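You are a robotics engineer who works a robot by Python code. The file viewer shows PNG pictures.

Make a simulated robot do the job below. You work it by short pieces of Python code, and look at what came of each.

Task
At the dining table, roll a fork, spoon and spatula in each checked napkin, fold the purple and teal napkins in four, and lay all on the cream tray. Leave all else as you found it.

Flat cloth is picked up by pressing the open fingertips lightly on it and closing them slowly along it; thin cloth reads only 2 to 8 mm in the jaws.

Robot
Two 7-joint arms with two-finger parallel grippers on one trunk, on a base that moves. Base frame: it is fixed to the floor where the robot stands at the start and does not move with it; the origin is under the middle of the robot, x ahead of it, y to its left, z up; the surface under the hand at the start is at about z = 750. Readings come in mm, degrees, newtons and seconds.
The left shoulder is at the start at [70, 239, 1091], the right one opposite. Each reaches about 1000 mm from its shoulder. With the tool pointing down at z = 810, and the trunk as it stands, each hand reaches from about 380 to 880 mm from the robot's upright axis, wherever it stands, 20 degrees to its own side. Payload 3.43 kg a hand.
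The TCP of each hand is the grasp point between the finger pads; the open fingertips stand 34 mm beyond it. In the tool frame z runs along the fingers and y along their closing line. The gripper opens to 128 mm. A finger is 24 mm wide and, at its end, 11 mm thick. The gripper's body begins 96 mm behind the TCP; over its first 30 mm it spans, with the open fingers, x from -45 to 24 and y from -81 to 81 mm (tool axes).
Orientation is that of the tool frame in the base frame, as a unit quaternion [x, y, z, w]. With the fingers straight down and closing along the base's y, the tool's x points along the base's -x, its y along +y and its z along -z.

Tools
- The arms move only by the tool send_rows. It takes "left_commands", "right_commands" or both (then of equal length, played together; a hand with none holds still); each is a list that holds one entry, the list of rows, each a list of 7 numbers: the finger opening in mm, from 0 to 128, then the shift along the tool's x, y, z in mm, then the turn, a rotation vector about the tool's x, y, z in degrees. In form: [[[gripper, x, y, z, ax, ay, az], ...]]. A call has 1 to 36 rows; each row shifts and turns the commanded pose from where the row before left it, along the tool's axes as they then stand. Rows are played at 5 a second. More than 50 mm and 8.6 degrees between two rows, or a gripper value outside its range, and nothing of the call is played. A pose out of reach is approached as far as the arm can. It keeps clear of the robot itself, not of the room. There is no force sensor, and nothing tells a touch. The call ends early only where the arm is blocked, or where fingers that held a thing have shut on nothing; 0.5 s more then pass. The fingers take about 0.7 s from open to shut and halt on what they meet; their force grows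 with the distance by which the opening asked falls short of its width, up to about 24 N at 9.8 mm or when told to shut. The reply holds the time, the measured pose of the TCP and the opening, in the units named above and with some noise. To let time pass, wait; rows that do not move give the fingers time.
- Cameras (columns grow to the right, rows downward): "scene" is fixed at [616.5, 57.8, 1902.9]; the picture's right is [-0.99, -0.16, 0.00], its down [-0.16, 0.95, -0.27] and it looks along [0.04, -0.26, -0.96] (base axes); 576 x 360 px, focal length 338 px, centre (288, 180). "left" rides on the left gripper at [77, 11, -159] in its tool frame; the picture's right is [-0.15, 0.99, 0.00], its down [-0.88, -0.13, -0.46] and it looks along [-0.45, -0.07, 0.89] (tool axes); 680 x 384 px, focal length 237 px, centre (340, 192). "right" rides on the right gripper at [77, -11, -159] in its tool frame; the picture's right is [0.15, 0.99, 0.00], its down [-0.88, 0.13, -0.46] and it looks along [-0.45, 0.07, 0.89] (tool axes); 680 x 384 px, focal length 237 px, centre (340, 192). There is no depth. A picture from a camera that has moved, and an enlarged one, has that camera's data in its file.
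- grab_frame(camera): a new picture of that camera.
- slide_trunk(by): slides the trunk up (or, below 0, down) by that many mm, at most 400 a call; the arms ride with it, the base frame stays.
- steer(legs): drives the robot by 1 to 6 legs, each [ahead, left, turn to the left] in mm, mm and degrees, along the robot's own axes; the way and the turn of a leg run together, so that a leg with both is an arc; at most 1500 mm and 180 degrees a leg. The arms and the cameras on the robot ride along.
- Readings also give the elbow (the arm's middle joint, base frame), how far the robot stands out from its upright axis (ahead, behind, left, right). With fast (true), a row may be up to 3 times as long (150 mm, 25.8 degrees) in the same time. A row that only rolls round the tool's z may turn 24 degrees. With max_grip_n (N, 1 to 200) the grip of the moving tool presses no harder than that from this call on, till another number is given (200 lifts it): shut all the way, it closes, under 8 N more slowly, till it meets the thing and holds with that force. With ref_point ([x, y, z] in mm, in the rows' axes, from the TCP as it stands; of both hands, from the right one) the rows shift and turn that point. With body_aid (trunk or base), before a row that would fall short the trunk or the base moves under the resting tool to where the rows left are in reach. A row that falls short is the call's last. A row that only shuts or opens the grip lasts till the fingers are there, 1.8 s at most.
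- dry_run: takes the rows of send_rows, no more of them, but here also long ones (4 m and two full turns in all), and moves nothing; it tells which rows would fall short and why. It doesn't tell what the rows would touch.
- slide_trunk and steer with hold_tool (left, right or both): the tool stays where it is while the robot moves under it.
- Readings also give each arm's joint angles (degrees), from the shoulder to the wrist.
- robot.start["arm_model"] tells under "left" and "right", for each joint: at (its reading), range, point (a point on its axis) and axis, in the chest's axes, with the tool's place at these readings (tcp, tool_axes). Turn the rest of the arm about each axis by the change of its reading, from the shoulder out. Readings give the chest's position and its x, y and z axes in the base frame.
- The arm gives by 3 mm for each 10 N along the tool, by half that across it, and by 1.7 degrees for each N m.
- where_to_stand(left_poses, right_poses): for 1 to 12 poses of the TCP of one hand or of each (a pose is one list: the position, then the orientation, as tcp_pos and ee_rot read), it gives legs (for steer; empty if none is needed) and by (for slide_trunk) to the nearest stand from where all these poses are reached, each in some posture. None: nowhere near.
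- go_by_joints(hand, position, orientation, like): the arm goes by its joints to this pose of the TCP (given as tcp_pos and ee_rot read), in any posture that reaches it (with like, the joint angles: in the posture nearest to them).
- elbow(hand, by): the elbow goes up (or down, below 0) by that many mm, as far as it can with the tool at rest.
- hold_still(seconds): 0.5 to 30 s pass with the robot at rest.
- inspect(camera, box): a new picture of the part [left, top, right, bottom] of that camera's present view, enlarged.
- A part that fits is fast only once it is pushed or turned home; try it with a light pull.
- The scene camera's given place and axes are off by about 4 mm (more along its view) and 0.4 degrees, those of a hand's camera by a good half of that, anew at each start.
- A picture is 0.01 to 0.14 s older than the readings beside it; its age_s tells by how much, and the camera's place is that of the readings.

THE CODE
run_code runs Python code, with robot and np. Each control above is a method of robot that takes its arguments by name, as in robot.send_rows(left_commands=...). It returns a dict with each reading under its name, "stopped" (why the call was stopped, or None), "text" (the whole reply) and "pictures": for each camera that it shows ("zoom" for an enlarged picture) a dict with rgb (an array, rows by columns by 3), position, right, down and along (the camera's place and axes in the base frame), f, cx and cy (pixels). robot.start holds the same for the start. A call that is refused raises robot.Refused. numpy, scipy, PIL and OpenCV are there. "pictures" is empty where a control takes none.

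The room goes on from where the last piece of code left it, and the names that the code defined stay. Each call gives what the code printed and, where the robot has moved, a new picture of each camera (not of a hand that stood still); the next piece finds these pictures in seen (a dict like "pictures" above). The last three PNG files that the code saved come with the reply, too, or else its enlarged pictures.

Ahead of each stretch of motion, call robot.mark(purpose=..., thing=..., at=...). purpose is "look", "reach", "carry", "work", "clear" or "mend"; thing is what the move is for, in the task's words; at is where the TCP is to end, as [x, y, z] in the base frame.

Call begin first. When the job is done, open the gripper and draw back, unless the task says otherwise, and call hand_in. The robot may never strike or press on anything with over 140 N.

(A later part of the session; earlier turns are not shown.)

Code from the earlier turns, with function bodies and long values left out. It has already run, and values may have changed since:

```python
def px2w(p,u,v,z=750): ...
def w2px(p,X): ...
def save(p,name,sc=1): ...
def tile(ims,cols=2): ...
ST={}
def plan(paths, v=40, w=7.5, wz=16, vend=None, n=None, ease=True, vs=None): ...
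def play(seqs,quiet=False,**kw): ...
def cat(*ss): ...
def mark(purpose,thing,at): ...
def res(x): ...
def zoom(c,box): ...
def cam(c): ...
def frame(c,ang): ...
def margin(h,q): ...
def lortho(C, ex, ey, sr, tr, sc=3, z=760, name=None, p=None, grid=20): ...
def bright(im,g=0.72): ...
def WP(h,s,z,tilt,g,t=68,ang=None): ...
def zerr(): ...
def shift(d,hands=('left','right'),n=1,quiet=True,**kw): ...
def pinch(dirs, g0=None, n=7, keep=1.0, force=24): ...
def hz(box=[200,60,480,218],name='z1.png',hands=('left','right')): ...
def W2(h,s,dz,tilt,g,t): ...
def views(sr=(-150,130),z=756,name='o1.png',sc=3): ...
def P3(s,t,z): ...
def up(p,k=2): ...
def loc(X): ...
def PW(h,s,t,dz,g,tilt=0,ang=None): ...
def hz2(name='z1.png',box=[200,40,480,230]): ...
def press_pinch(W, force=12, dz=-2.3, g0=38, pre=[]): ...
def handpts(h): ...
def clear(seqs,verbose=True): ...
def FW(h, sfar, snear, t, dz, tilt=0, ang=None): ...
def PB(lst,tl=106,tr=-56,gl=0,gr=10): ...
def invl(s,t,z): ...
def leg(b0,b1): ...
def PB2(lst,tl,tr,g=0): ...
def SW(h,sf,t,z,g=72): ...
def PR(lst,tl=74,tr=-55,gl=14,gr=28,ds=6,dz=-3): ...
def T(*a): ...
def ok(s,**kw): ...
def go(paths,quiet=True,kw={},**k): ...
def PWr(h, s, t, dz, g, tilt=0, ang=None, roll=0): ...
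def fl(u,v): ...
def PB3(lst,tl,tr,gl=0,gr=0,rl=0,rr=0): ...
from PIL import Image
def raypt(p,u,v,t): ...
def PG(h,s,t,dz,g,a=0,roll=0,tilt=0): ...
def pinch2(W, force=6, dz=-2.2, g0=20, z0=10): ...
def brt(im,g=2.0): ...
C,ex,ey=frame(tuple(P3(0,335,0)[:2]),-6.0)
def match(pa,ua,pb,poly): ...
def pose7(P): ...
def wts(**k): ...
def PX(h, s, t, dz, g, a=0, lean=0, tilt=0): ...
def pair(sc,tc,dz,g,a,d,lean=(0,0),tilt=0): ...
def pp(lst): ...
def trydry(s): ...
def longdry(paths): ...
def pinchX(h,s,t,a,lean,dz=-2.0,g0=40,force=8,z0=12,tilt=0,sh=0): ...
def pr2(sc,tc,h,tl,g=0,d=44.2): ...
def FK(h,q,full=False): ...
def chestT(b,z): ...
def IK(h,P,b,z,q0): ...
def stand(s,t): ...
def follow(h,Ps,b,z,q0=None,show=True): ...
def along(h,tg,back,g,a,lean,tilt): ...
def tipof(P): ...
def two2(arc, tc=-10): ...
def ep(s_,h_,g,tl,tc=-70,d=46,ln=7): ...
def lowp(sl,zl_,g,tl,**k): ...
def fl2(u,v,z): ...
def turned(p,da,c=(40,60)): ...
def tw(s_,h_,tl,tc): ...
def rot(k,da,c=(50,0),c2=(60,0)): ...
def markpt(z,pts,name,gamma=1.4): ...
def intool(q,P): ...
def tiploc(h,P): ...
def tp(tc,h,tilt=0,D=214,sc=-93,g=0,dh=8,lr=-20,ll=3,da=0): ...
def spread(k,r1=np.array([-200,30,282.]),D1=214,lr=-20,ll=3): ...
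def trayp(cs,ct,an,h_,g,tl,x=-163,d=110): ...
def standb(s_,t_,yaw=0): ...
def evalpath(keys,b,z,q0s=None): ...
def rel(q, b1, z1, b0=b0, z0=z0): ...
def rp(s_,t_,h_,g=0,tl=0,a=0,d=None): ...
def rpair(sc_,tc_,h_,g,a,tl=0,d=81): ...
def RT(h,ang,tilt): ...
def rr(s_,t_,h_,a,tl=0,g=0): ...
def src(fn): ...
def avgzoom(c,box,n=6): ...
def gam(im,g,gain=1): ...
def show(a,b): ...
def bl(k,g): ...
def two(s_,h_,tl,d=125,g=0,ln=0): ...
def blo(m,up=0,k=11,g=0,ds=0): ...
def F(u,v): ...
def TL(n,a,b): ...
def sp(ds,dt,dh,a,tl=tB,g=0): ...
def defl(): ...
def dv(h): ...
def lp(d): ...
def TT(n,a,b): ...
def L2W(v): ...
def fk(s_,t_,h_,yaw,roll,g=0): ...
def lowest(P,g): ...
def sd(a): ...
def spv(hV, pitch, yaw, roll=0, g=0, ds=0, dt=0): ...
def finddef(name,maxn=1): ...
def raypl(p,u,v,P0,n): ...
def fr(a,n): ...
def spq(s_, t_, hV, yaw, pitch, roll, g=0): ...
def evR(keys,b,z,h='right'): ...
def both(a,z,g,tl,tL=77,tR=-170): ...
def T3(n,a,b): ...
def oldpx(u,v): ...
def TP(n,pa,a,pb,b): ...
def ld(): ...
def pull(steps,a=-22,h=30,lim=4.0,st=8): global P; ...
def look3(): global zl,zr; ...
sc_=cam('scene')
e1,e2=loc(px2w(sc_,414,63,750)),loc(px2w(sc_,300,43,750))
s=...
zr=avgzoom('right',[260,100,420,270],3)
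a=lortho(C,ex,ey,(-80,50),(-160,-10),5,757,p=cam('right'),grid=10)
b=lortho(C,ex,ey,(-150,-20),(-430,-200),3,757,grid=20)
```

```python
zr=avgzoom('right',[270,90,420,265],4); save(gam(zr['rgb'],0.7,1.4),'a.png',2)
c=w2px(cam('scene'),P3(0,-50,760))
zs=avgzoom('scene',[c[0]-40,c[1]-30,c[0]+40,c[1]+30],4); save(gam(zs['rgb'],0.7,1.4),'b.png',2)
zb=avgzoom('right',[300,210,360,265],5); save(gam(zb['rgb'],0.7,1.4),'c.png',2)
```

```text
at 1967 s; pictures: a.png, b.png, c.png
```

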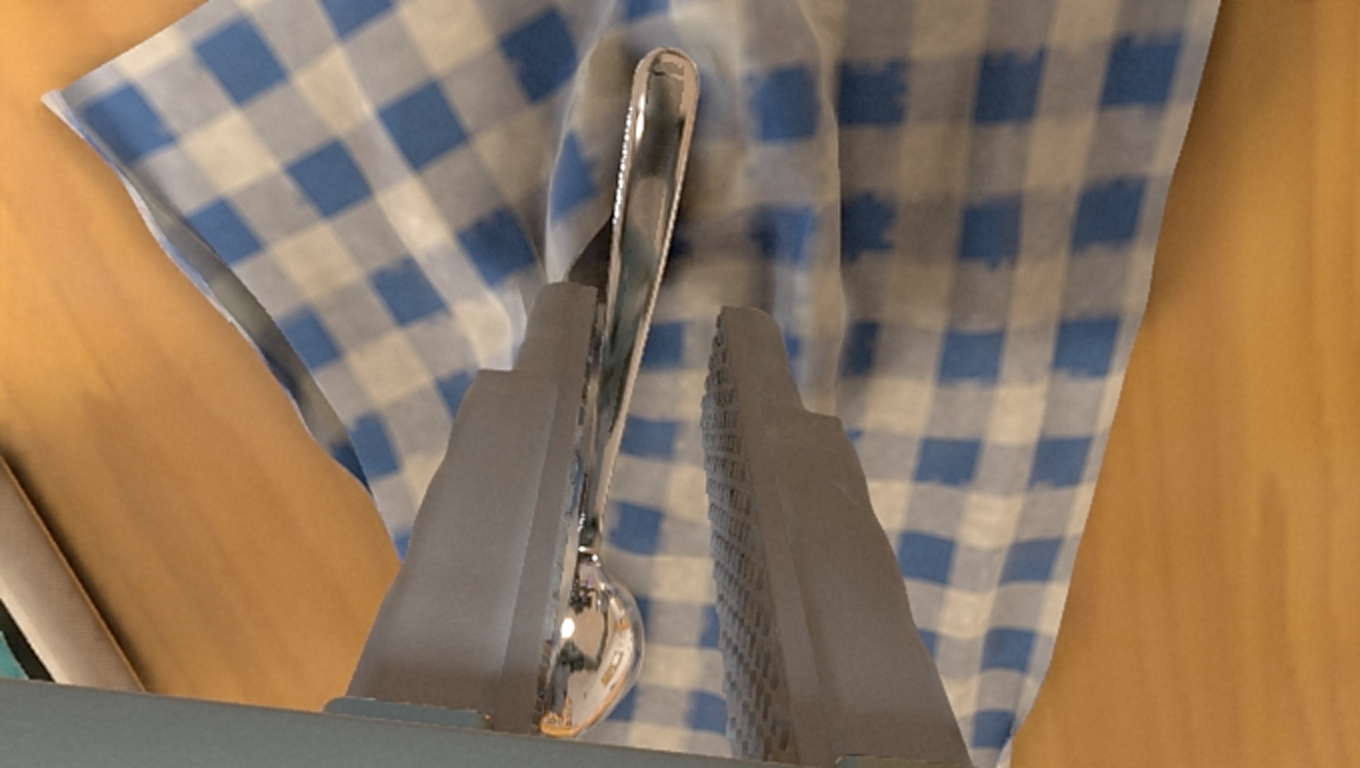

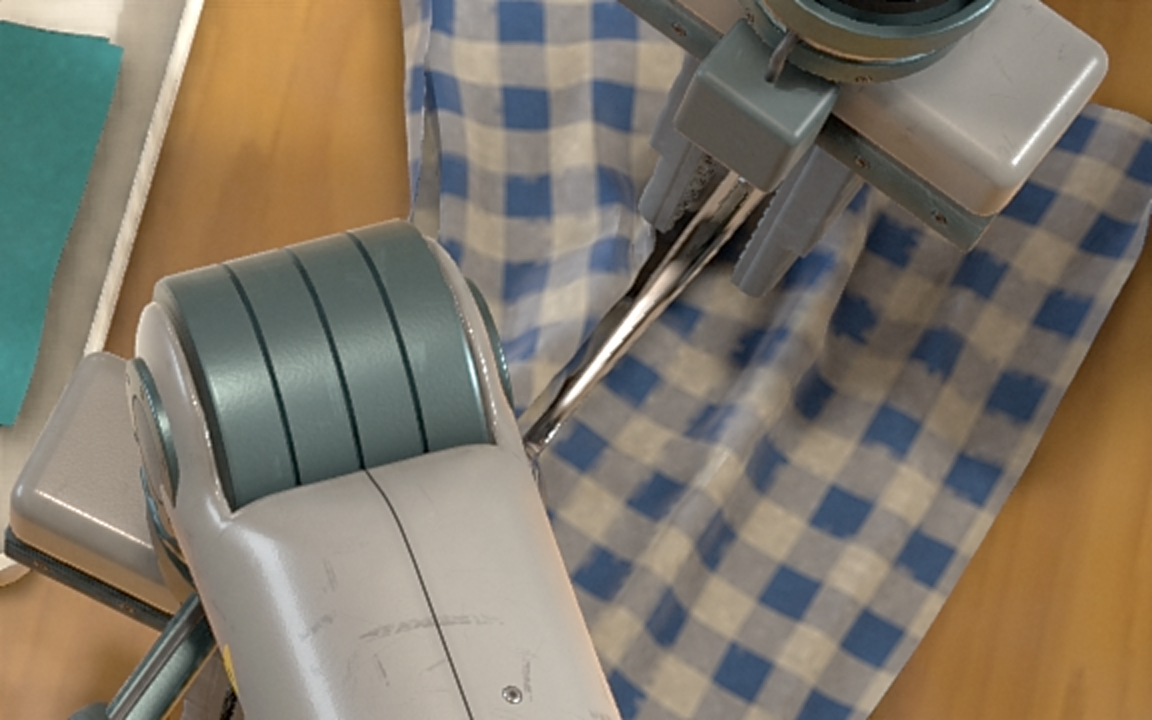

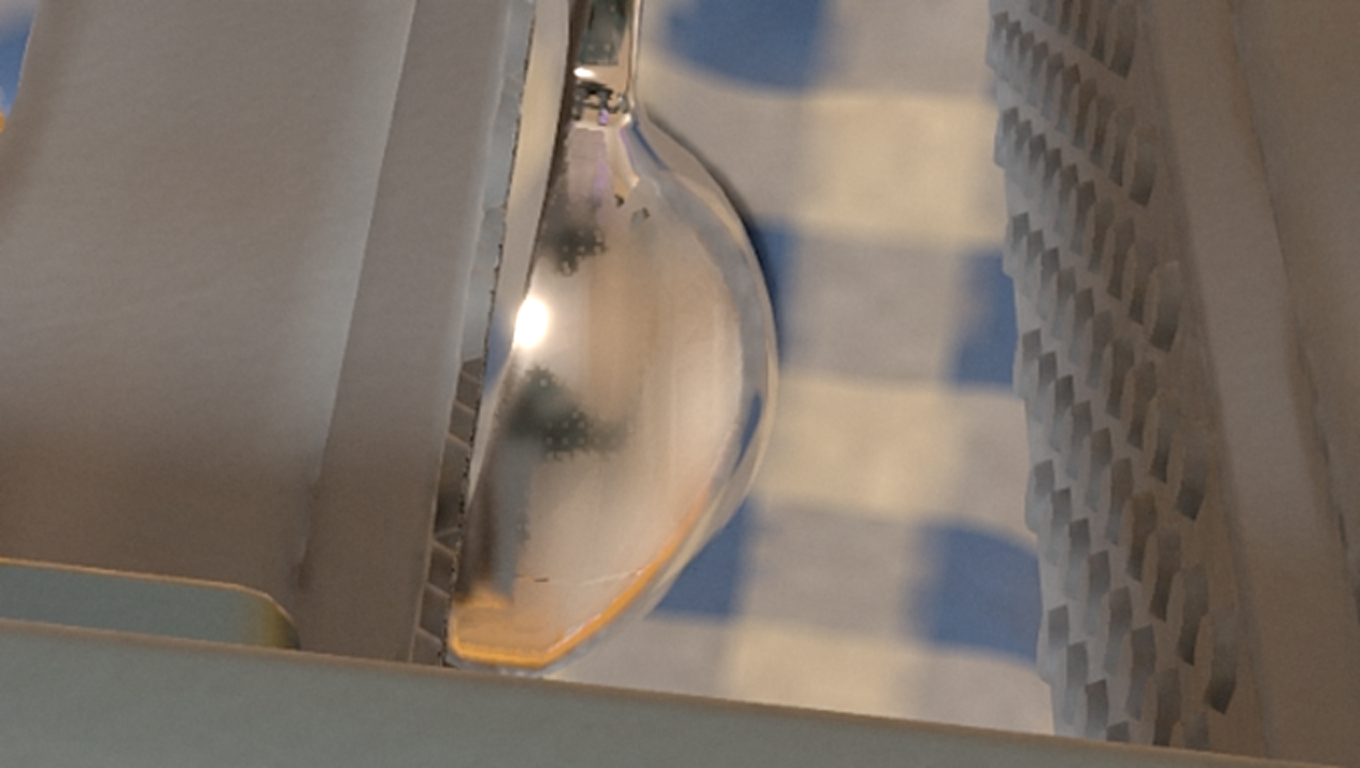

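```python
s=plan({'left':[PX('left',92,80,50,0,-8),PX('left',108,66,60,0,-2)]},vs=[12,10]); ok(s); cl=clear(s); assert cl['left']['pot']>15
mark('mend','blue checked napkin',s['left'][-1][0])
play(s,quiet=True); print(ST['left_opening'],ld())
zr=avgzoom('right',[240,70,440,265],3); save(gam(zr['rgb'],0.7,1.4),'a.png',2)
zs=avgzoom('scene',[c[0]-40,c[1]-30,c[0]+40,c[1]+30],3); save(gam(zs['rgb'],0.7,1.4),'b.png',2)
zl=avgzoom('left',[200,130,420,265],3); save(gam(zl['rgb'],0.65,1.5),'c.png',2)
```

```text
{'left': {'pot': 60, 'leaves': 78, 'body_z': 169}}
2.0 (array([-0.7, -0.3, -0.3]), array([ 0. ,  0.3, -0.4]))
at 1969 s; pictures: scene, left, a.png, b.png, c.png
```

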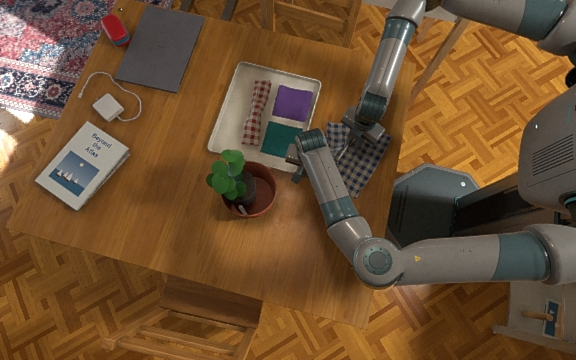

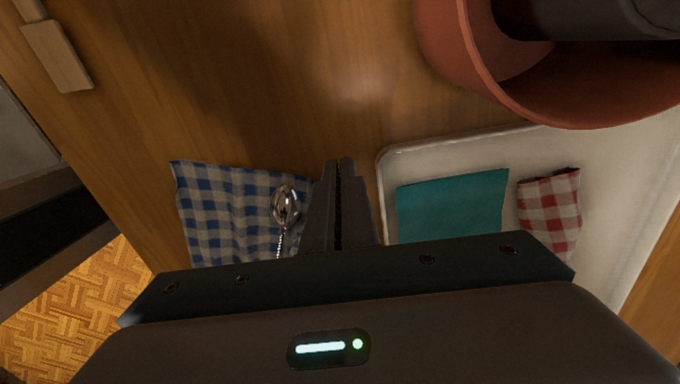

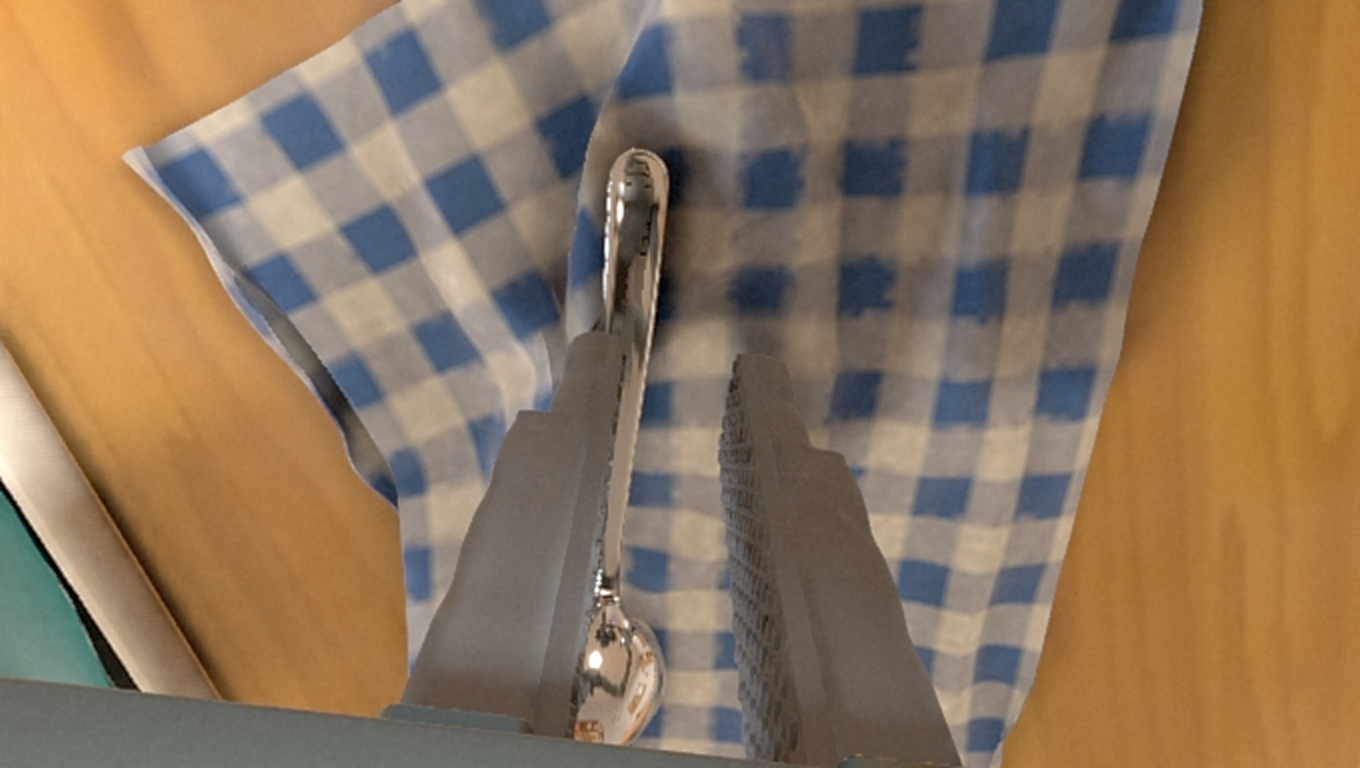

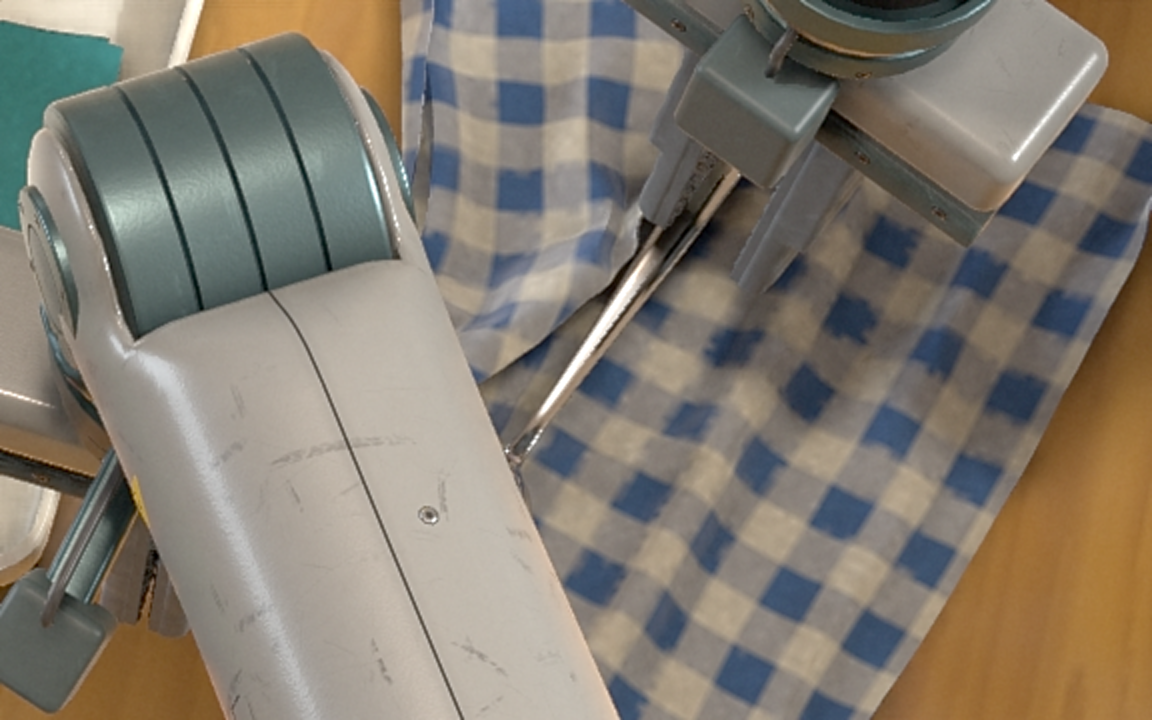

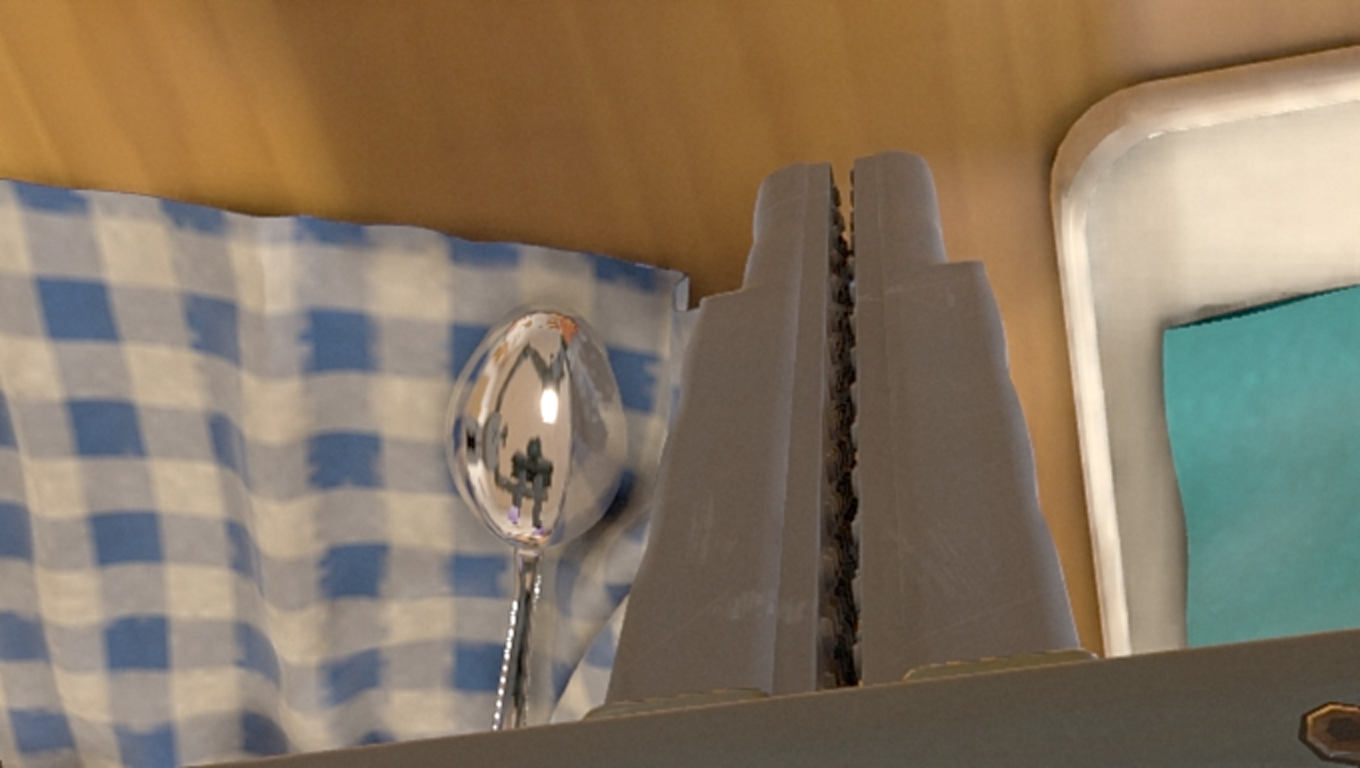

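```python
TP('neck',zr,(608,597),zl,(528,550)); TP('neck s',zs,(515,462),zl,(528,550))
def onplane(pa,A,pb,B1,B2):
    # point of ray A (cam pa) on the plane through cam pb and pixels B1,B2
    o=np.array(pb['position']); d1=px2w(pb,B1[0]/2,B1[1]/2,750)-o; d2=px2w(pb,B2[0]/2,B2[1]/2,750)-o; n=np.cross(d1,d2)
    oa=np.array(pa['position']); da=px2w(pa,A[0]/2,A[1]/2,750)-oa
    return loc(oa+da*((o-oa)@n)/(da@n)).round(1)
for A in [(540,425),(580,368),(625,305),(665,255),(715,195)]:
    print(A,onplane(zs,A,zr,(608,585),(635,200)), loc(px2w(zs,A[0]/2,A[1]/2,758)).round(1))
for A in [(480,385),(540,345),(600,295),(635,240)]: print('ridge',loc(px2w(zs,A[0]/2,A[1]/2,762)).round(1))
print(loc(px2w(zr,637/2,150/2,754)), loc(px2w(zl,548/2,308/2,760)))
```

```text
neck [ 15.2 -20.8   1.4] [0.7 0.7]
neck s [ 14.1 -20.4  -0.4] [2.1 2.1]
(540, 425) [  5.4 -50.  -48.6] [  8.8 -28.9   8. ]
(580, 368) [ -2.1 -69.5 -42.9] [  1.3 -49.6   8. ]
(625, 305) [-10.9 -93.  -41.2] [ -7.3 -72.8   8. ]
(665, 255) [ -21.3 -122.8  -64.7] [-15.4 -91.7   8. ]
(715, 195) [ -36.3 -166.3 -107. ] [ -25.9 -114.8    8. ]
ridge [ 29.2 -34.9  12. ]
ridge [ 14.8 -52.   12. ]
ridge [  1.  -72.3  12. ]
ridge [ -5.3 -92.4  12. ]
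[ -28.9 -138.1    4. ] [40.8 40.7 10. ]
at 1969 s; pictures: none, as the robot has not moved
```

```python
s=plan({'right':[PX('right',0,-52,34,16,-21),PX('right',8.5,-35.5,20,15,-20.6)]},vs=[22,10]); ok(s); clear(s)
mark('mend','spoon',PX('right',9,-35.5,4,15,-20.6)[0])
play(s,quiet=True)
zr=avgzoom('right',[280,100,400,250],3); save(gam(zr['rgb'],0.7,1.4),'a.png',2)
zl=avgzoom('left',[240,160,350,265],3); save(gam(zl['rgb'],0.65,1.5),'c.png',2)
for z in (754,760): lortho(C,ex,ey,(-40,50),(-110,20),6,z,'o%d.png'%z,p=cam('right'),grid=10)
save(tile([np.array(Image.open('o754.png')),np.array(Image.open('o760.png'))]),'o.png')
save(gam(zr['rgb'],0.7,1.4),'a.png',2);save(gam(zl['rgb'],0.65,1.5),'c.png',2)
```

```text
{'right': {'pot': 187, 'leaves': 222, 'body_z': 148}}
at 1971 s; pictures: scene, right, o.png, a.png, c.png
```

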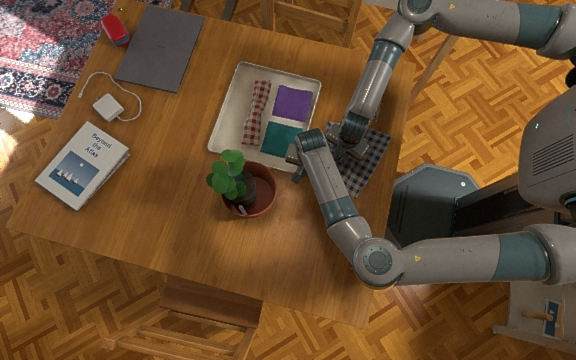

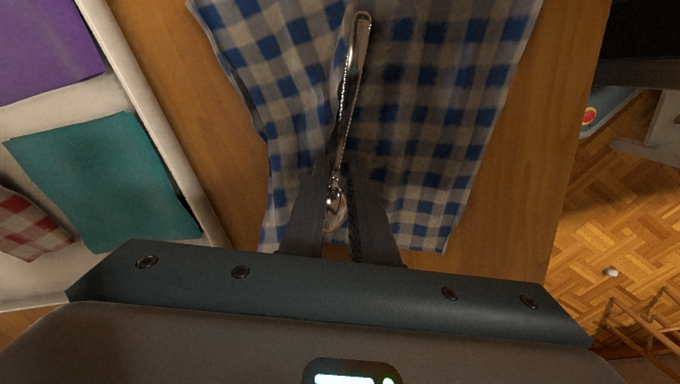

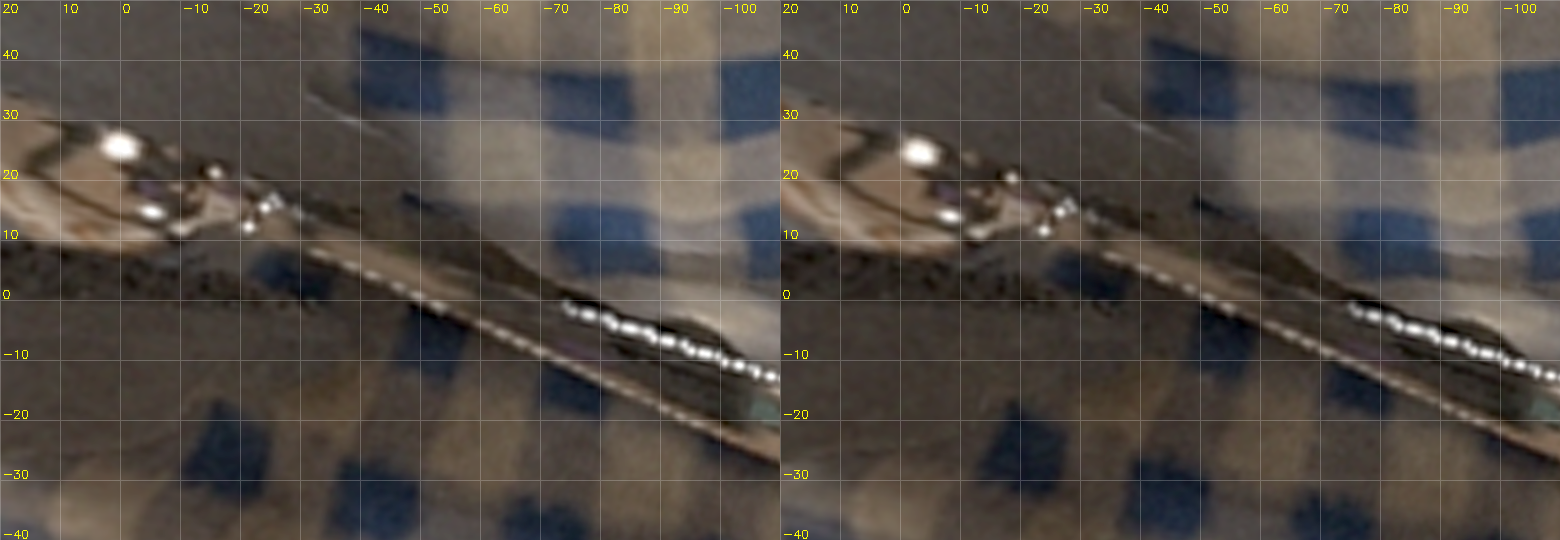

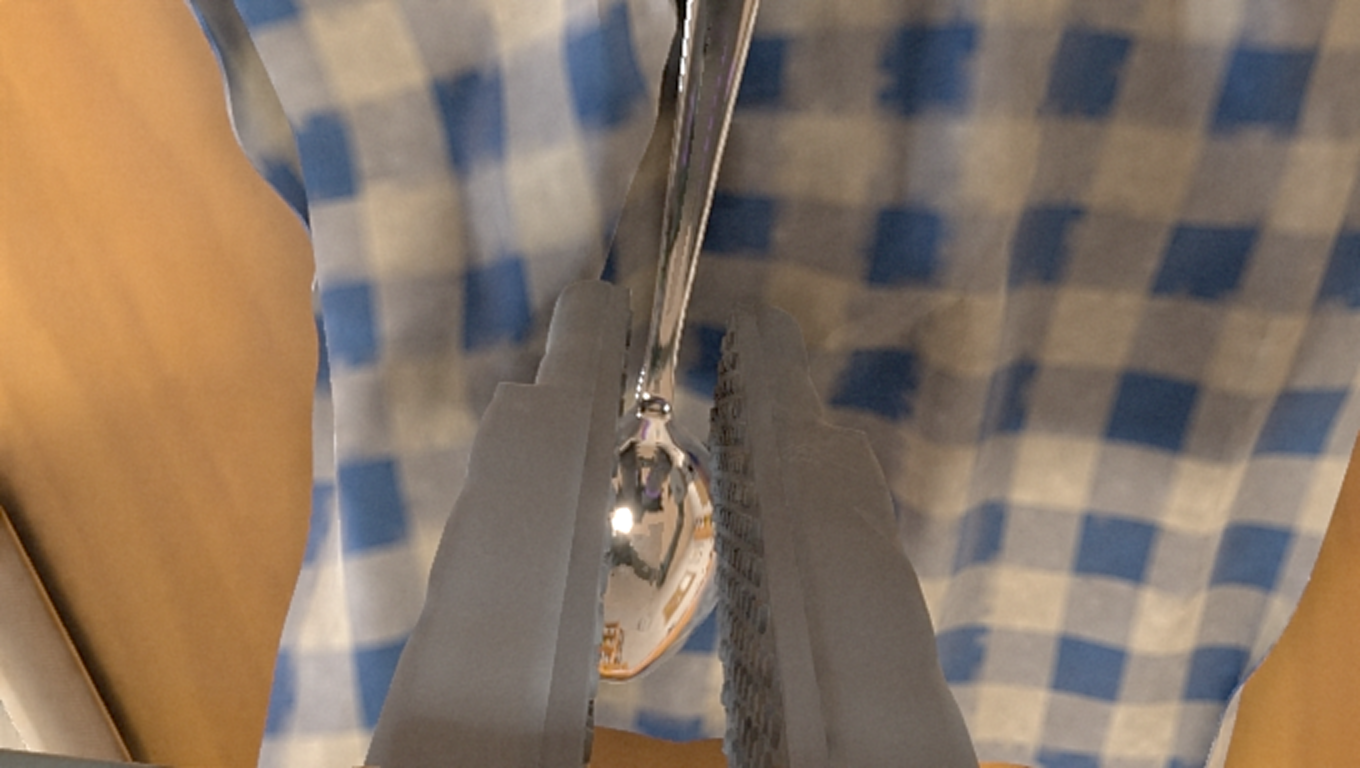

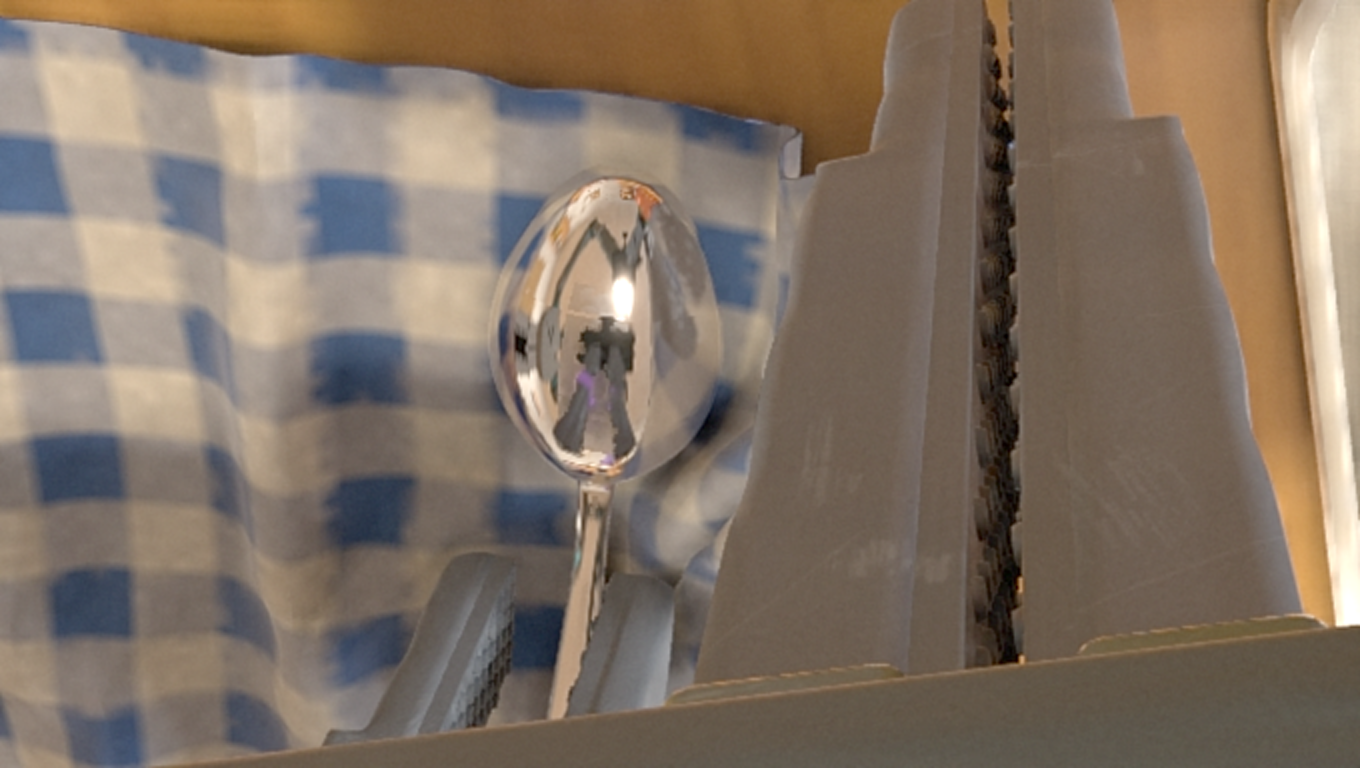

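```python
s=plan({'right':[PX('right',7,-39.5,10,15,-20.6),PX('right',7,-39.5,3.8,15,-20.6)]},vs=[8,4])
s=cat(s,{'right':[PX('right',7.3,-39.5,3.8,g,-20.6) for g in (9,4,0,0)]}); ok(s)
play(s,quiet=True,max_grip_n=20); print(ST['right_opening'],zerr())
if ST['right_opening']>2:
    s=plan({'right':[PX('right',6,-40,14,0,-20.6),PX('right',-6,-46,32,0,-20)]},vs=[6,12]); ok(s)
    play(s,quiet=True); print(ST['right_opening'],zerr())
zr=avgzoom('right',[240,20,440,260],3); save(gam(zr['rgb'],0.7,1.4),'a.png',2)
zl=avgzoom('left',[220,160,350,265],3); save(gam(zl['rgb'],0.65,1.5),'c.png',2)
```

```text
5.6 {'left': (np.float64(812.5), np.float64(1.0)), 'right': (np.float64(750.5), np.float64(-1.5))}
5.6 {'left': (np.float64(812.3), np.float64(0.8)), 'right': (np.float64(779.1), np.float64(-1.1))}
at 1975 s; pictures: scene, right, a.png, c.png
```

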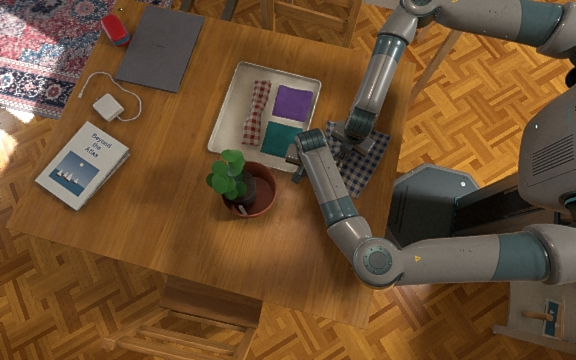

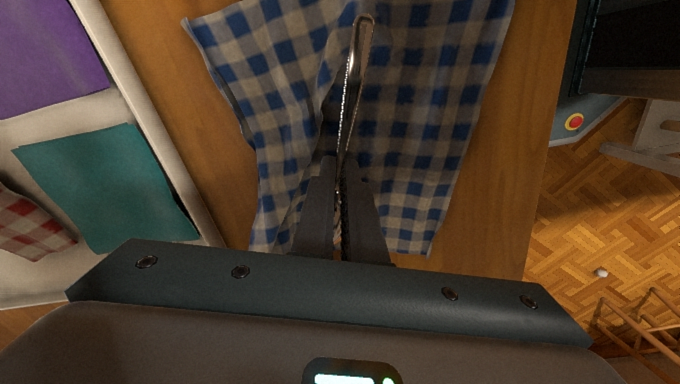

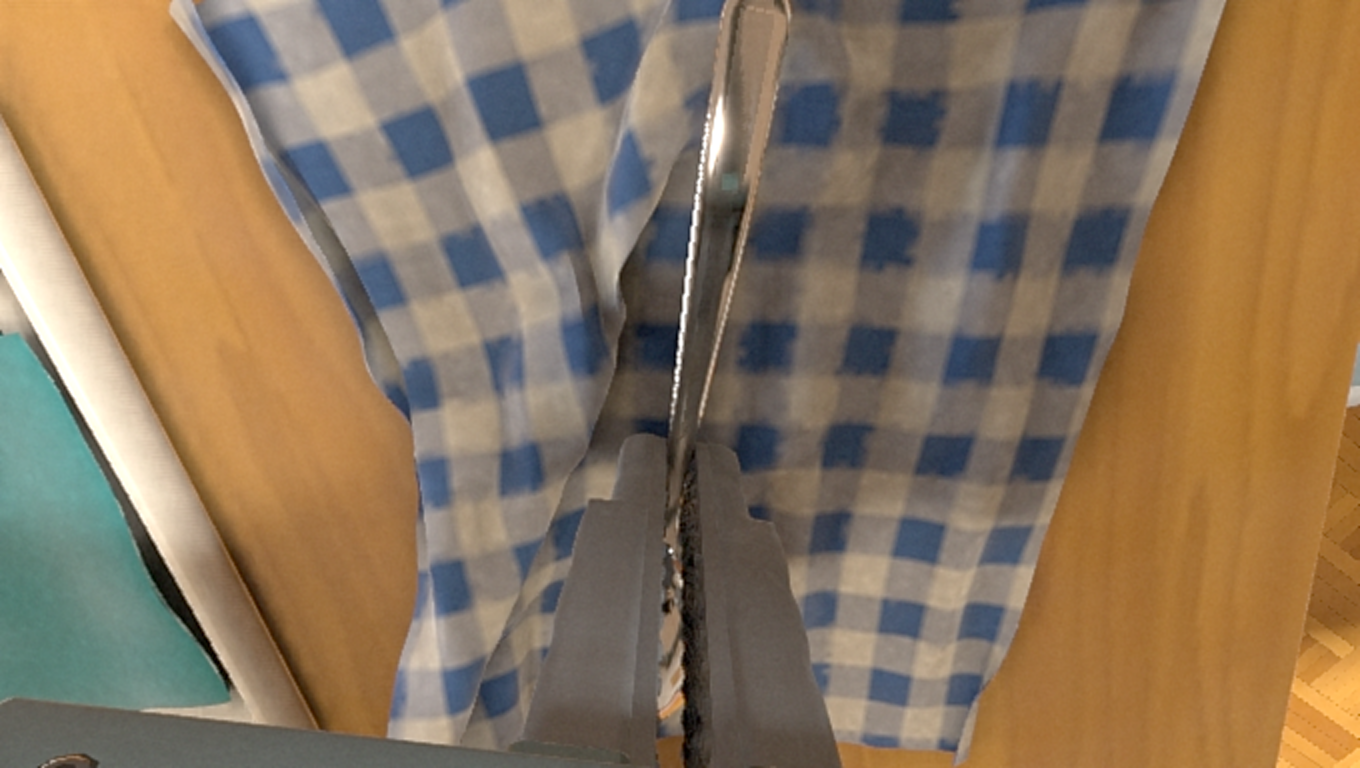

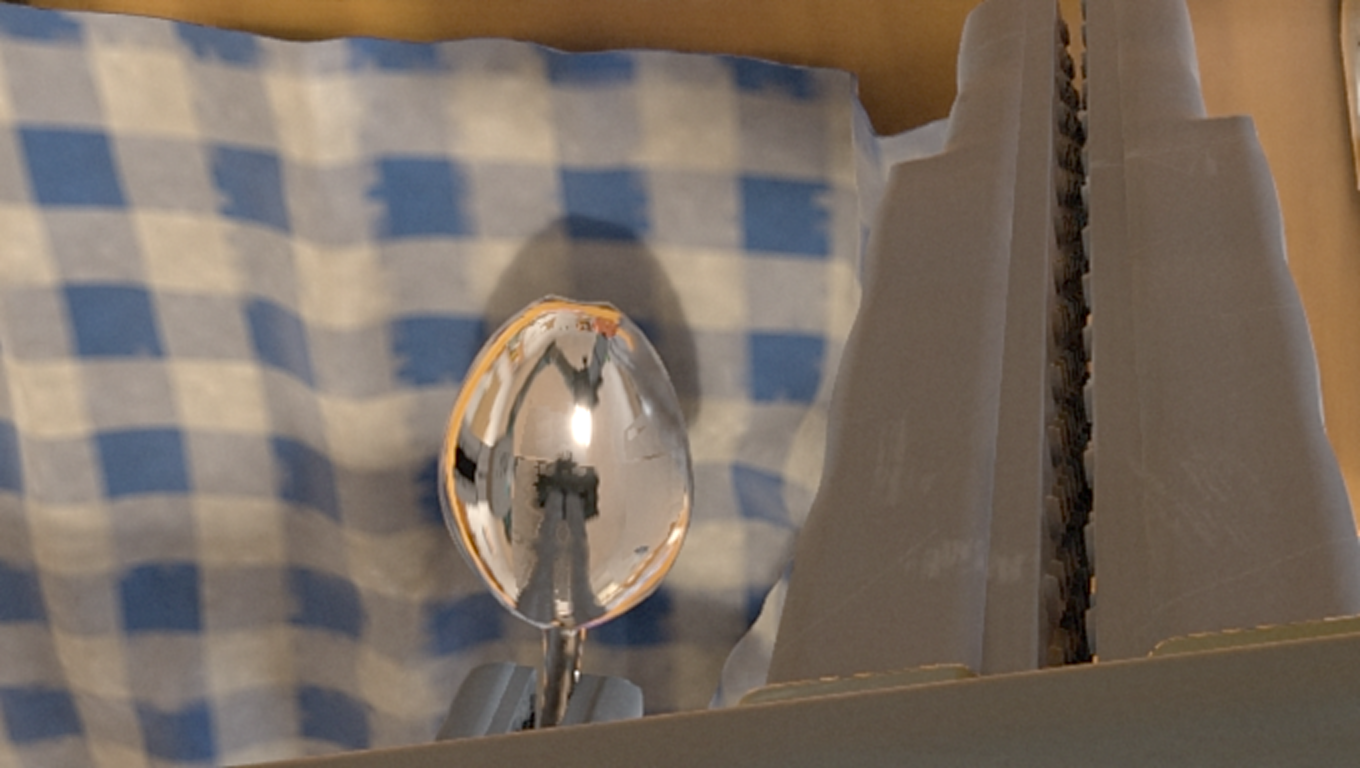

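```python
s=plan({'right':[PX('right',-18,-160,44,0,-12),PX('right',-20,-300,20,0,-1),PX('right',-20,-312,1.8,0,0)]},vs=[30,28,7]); ok(s)
s=cat(s,{'right':[PX('right',-20,-312,1.8,g,0) for g in (14,20)]})
mark('mend','spoon',s['right'][-1][0])
play(s,quiet=True); print(zerr())
s=plan({'right':[PX('right',-18,-308,30,22,0),PX('right',40,-210,50,28,8),PX('right',66,-152,40,28,12)]},vs=[14,30,20]); ok(s); clear(s)
mark('mend','blue checked napkin',PX('right',70,-150,0,28,12)[0])
play(s,quiet=True,max_grip_n=200)
zr=avgzoom('right',[280,110,420,240],3); save(gam(zr['rgb'],0.7,1.4),'a.png',2)
lortho(C,ex,ey,(0,120),(-200,-60),7,752,'o2.png',p=cam('right'),grid=10)
lortho(C,ex,ey,(-200,160),(-440,140),sc=2.2,z=754,name='o.png')
```

```text
{'left': (np.float64(812.7), np.float64(1.2)), 'right': (np.float64(749.1), np.float64(-0.9))}
{'right': {'pot': 226, 'leaves': 242, 'body_z': 138}}
at 1982 s; pictures: scene, right, a.png, o2.png, o.png
```

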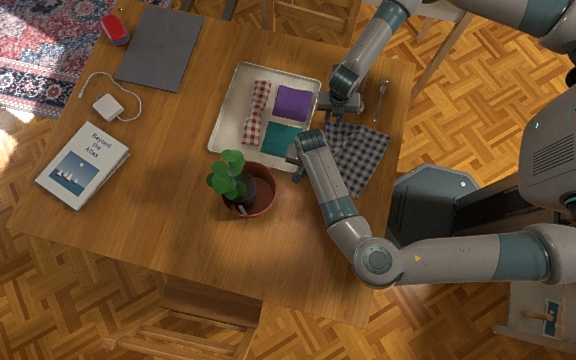

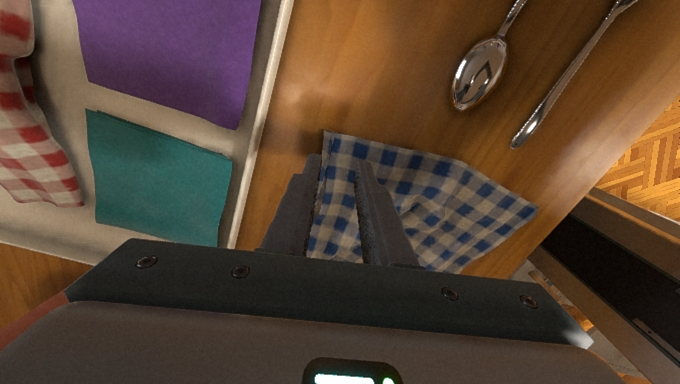

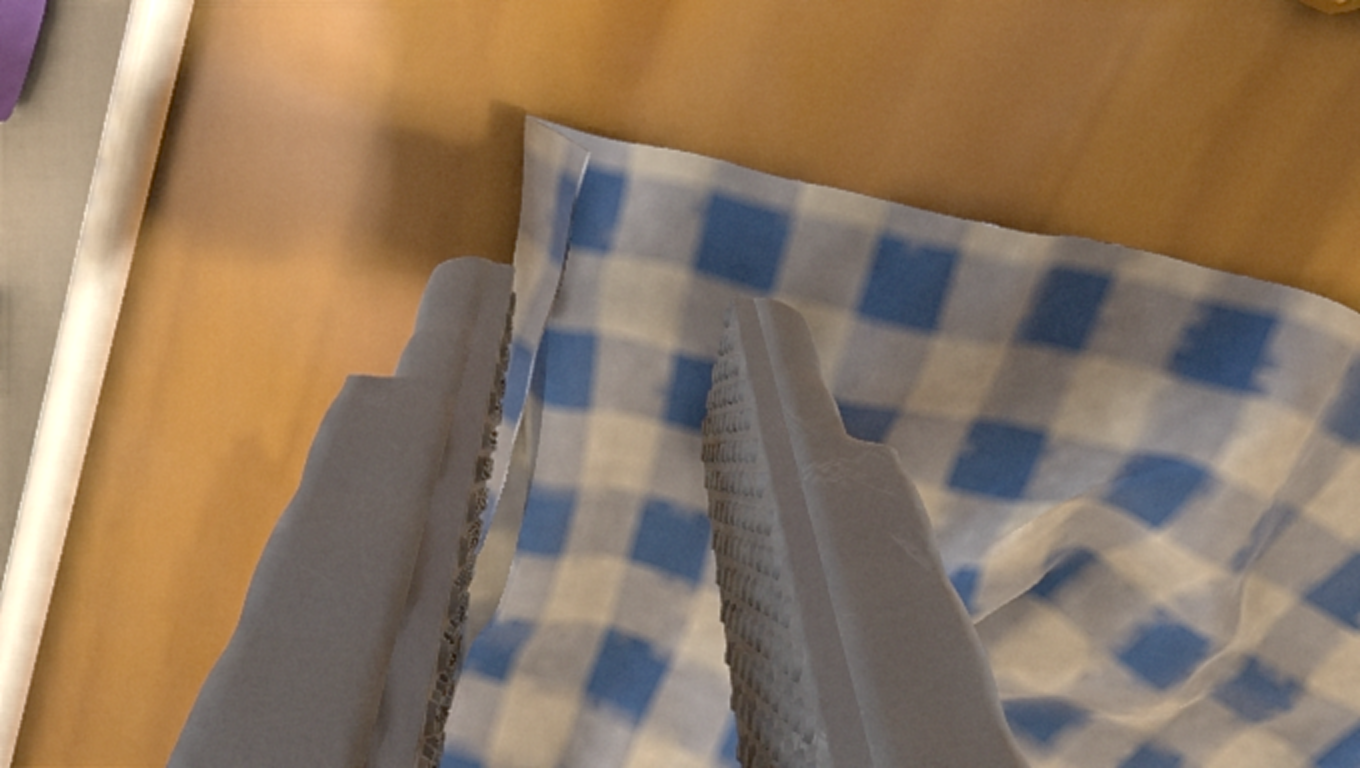

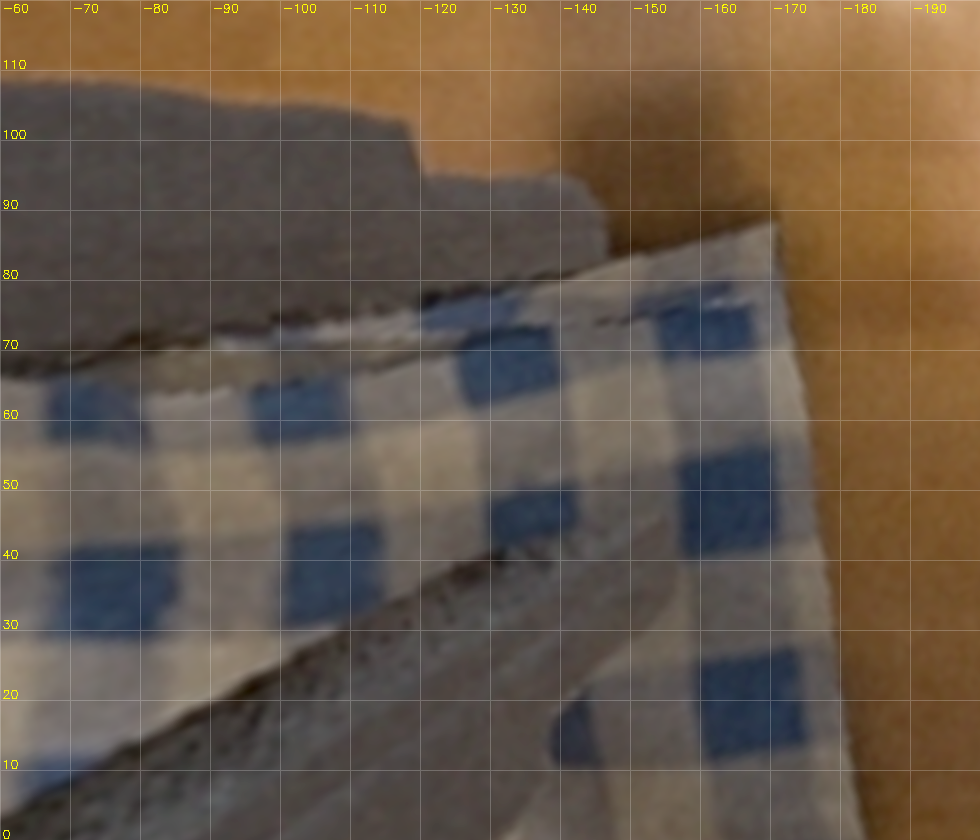

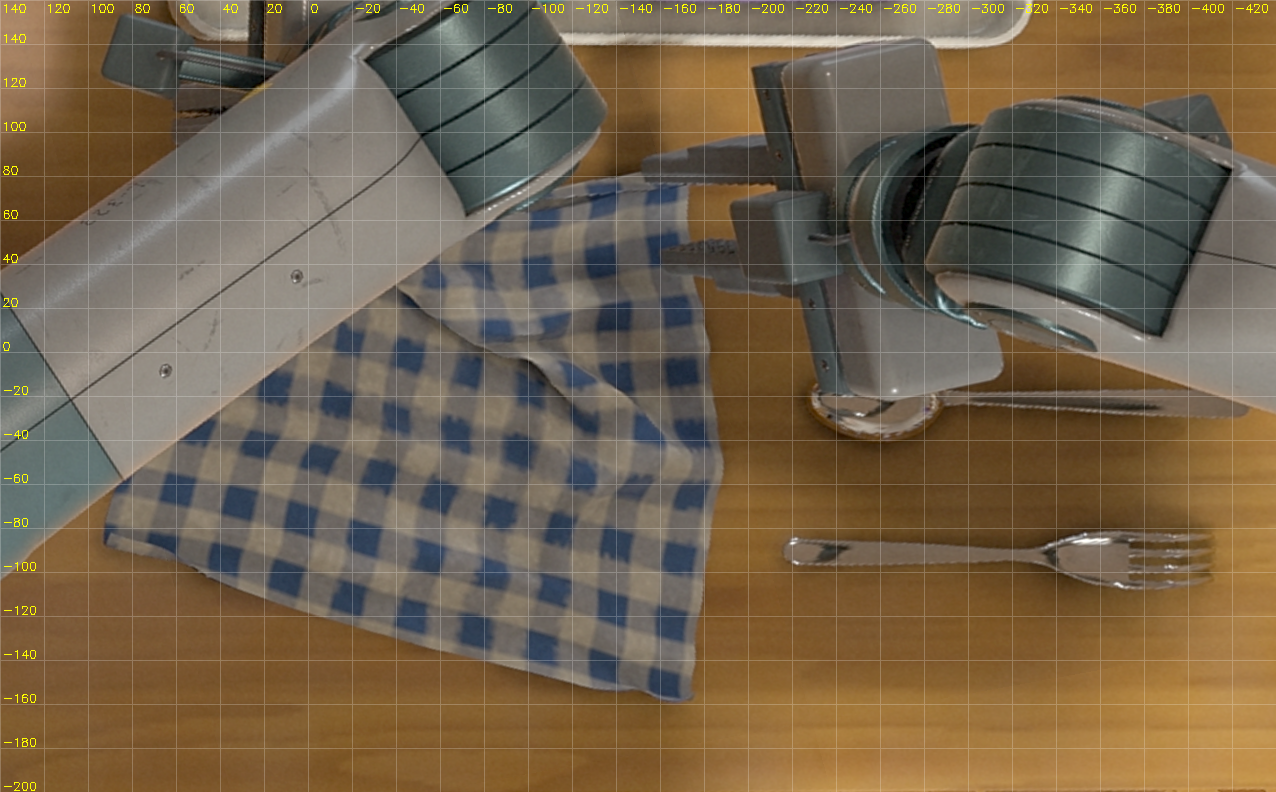

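```python
sp=np.array(cam('scene')['position']); 
A=P3(75,-171,752); d=A-sp
for h in (2,6,10,14,18,22):
    X=sp+d*((750+h-sp[2])/d[2]); print(h,loc(X).round(1),loc(px2w(zr,590/2,152/2,750+h)).round(1),loc(px2w(zr,527/2,116/2,750+h)).round(1))
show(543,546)
```

```text
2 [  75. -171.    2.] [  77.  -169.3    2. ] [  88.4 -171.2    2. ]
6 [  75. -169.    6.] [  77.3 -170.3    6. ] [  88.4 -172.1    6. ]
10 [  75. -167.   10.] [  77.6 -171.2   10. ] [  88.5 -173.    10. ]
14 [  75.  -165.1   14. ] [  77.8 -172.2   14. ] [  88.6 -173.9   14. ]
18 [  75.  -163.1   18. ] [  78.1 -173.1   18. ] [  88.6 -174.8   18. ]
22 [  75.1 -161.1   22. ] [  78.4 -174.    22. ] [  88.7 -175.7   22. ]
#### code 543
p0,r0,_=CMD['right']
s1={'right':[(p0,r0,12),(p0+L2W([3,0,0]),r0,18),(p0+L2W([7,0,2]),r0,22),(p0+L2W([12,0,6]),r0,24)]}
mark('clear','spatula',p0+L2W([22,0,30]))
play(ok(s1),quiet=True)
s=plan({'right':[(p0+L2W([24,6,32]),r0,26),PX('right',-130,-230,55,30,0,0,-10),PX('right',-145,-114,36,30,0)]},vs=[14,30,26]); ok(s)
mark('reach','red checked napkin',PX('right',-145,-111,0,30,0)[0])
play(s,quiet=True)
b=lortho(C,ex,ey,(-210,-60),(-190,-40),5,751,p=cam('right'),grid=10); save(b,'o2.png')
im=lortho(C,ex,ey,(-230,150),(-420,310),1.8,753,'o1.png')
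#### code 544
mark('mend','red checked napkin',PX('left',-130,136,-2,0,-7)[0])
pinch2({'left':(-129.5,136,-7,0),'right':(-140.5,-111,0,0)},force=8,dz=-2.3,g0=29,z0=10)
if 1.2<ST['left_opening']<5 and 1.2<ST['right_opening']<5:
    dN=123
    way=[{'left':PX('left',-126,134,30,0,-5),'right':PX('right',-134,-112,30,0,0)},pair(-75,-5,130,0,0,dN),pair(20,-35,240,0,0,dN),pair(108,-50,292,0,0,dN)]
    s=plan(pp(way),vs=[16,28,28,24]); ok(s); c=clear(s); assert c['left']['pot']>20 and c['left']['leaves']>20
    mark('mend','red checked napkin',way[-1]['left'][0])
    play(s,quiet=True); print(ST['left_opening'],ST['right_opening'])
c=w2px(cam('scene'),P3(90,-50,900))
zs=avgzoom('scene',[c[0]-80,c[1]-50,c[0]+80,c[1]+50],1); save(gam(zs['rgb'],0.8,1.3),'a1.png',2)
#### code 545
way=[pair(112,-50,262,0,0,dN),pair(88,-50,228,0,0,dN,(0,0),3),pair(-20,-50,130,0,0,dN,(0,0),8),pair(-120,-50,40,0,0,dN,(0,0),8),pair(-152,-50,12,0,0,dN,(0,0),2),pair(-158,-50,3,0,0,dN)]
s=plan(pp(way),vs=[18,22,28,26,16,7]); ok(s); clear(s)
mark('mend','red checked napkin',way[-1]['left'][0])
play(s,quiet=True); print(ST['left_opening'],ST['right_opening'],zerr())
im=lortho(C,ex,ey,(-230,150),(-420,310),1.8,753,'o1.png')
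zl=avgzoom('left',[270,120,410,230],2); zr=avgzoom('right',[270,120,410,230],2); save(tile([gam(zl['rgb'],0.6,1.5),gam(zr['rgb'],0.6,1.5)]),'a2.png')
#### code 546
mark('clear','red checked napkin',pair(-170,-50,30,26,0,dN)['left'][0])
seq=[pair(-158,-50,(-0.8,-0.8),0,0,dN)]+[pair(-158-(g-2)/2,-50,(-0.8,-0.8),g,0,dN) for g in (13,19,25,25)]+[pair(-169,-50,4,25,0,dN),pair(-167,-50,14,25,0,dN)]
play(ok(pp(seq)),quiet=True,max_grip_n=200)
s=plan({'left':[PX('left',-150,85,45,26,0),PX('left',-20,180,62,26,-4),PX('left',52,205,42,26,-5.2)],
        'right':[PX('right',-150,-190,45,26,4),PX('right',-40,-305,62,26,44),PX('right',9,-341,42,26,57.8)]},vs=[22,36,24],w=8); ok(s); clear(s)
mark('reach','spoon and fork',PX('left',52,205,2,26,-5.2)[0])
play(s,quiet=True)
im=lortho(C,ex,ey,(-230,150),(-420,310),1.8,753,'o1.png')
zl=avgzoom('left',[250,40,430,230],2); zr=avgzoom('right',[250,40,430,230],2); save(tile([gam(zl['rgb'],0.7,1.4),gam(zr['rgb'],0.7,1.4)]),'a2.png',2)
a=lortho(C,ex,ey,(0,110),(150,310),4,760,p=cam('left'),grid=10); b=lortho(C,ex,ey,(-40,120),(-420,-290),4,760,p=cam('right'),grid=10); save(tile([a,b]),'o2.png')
at 1982 s; pictures: none, as the robot has not moved
```

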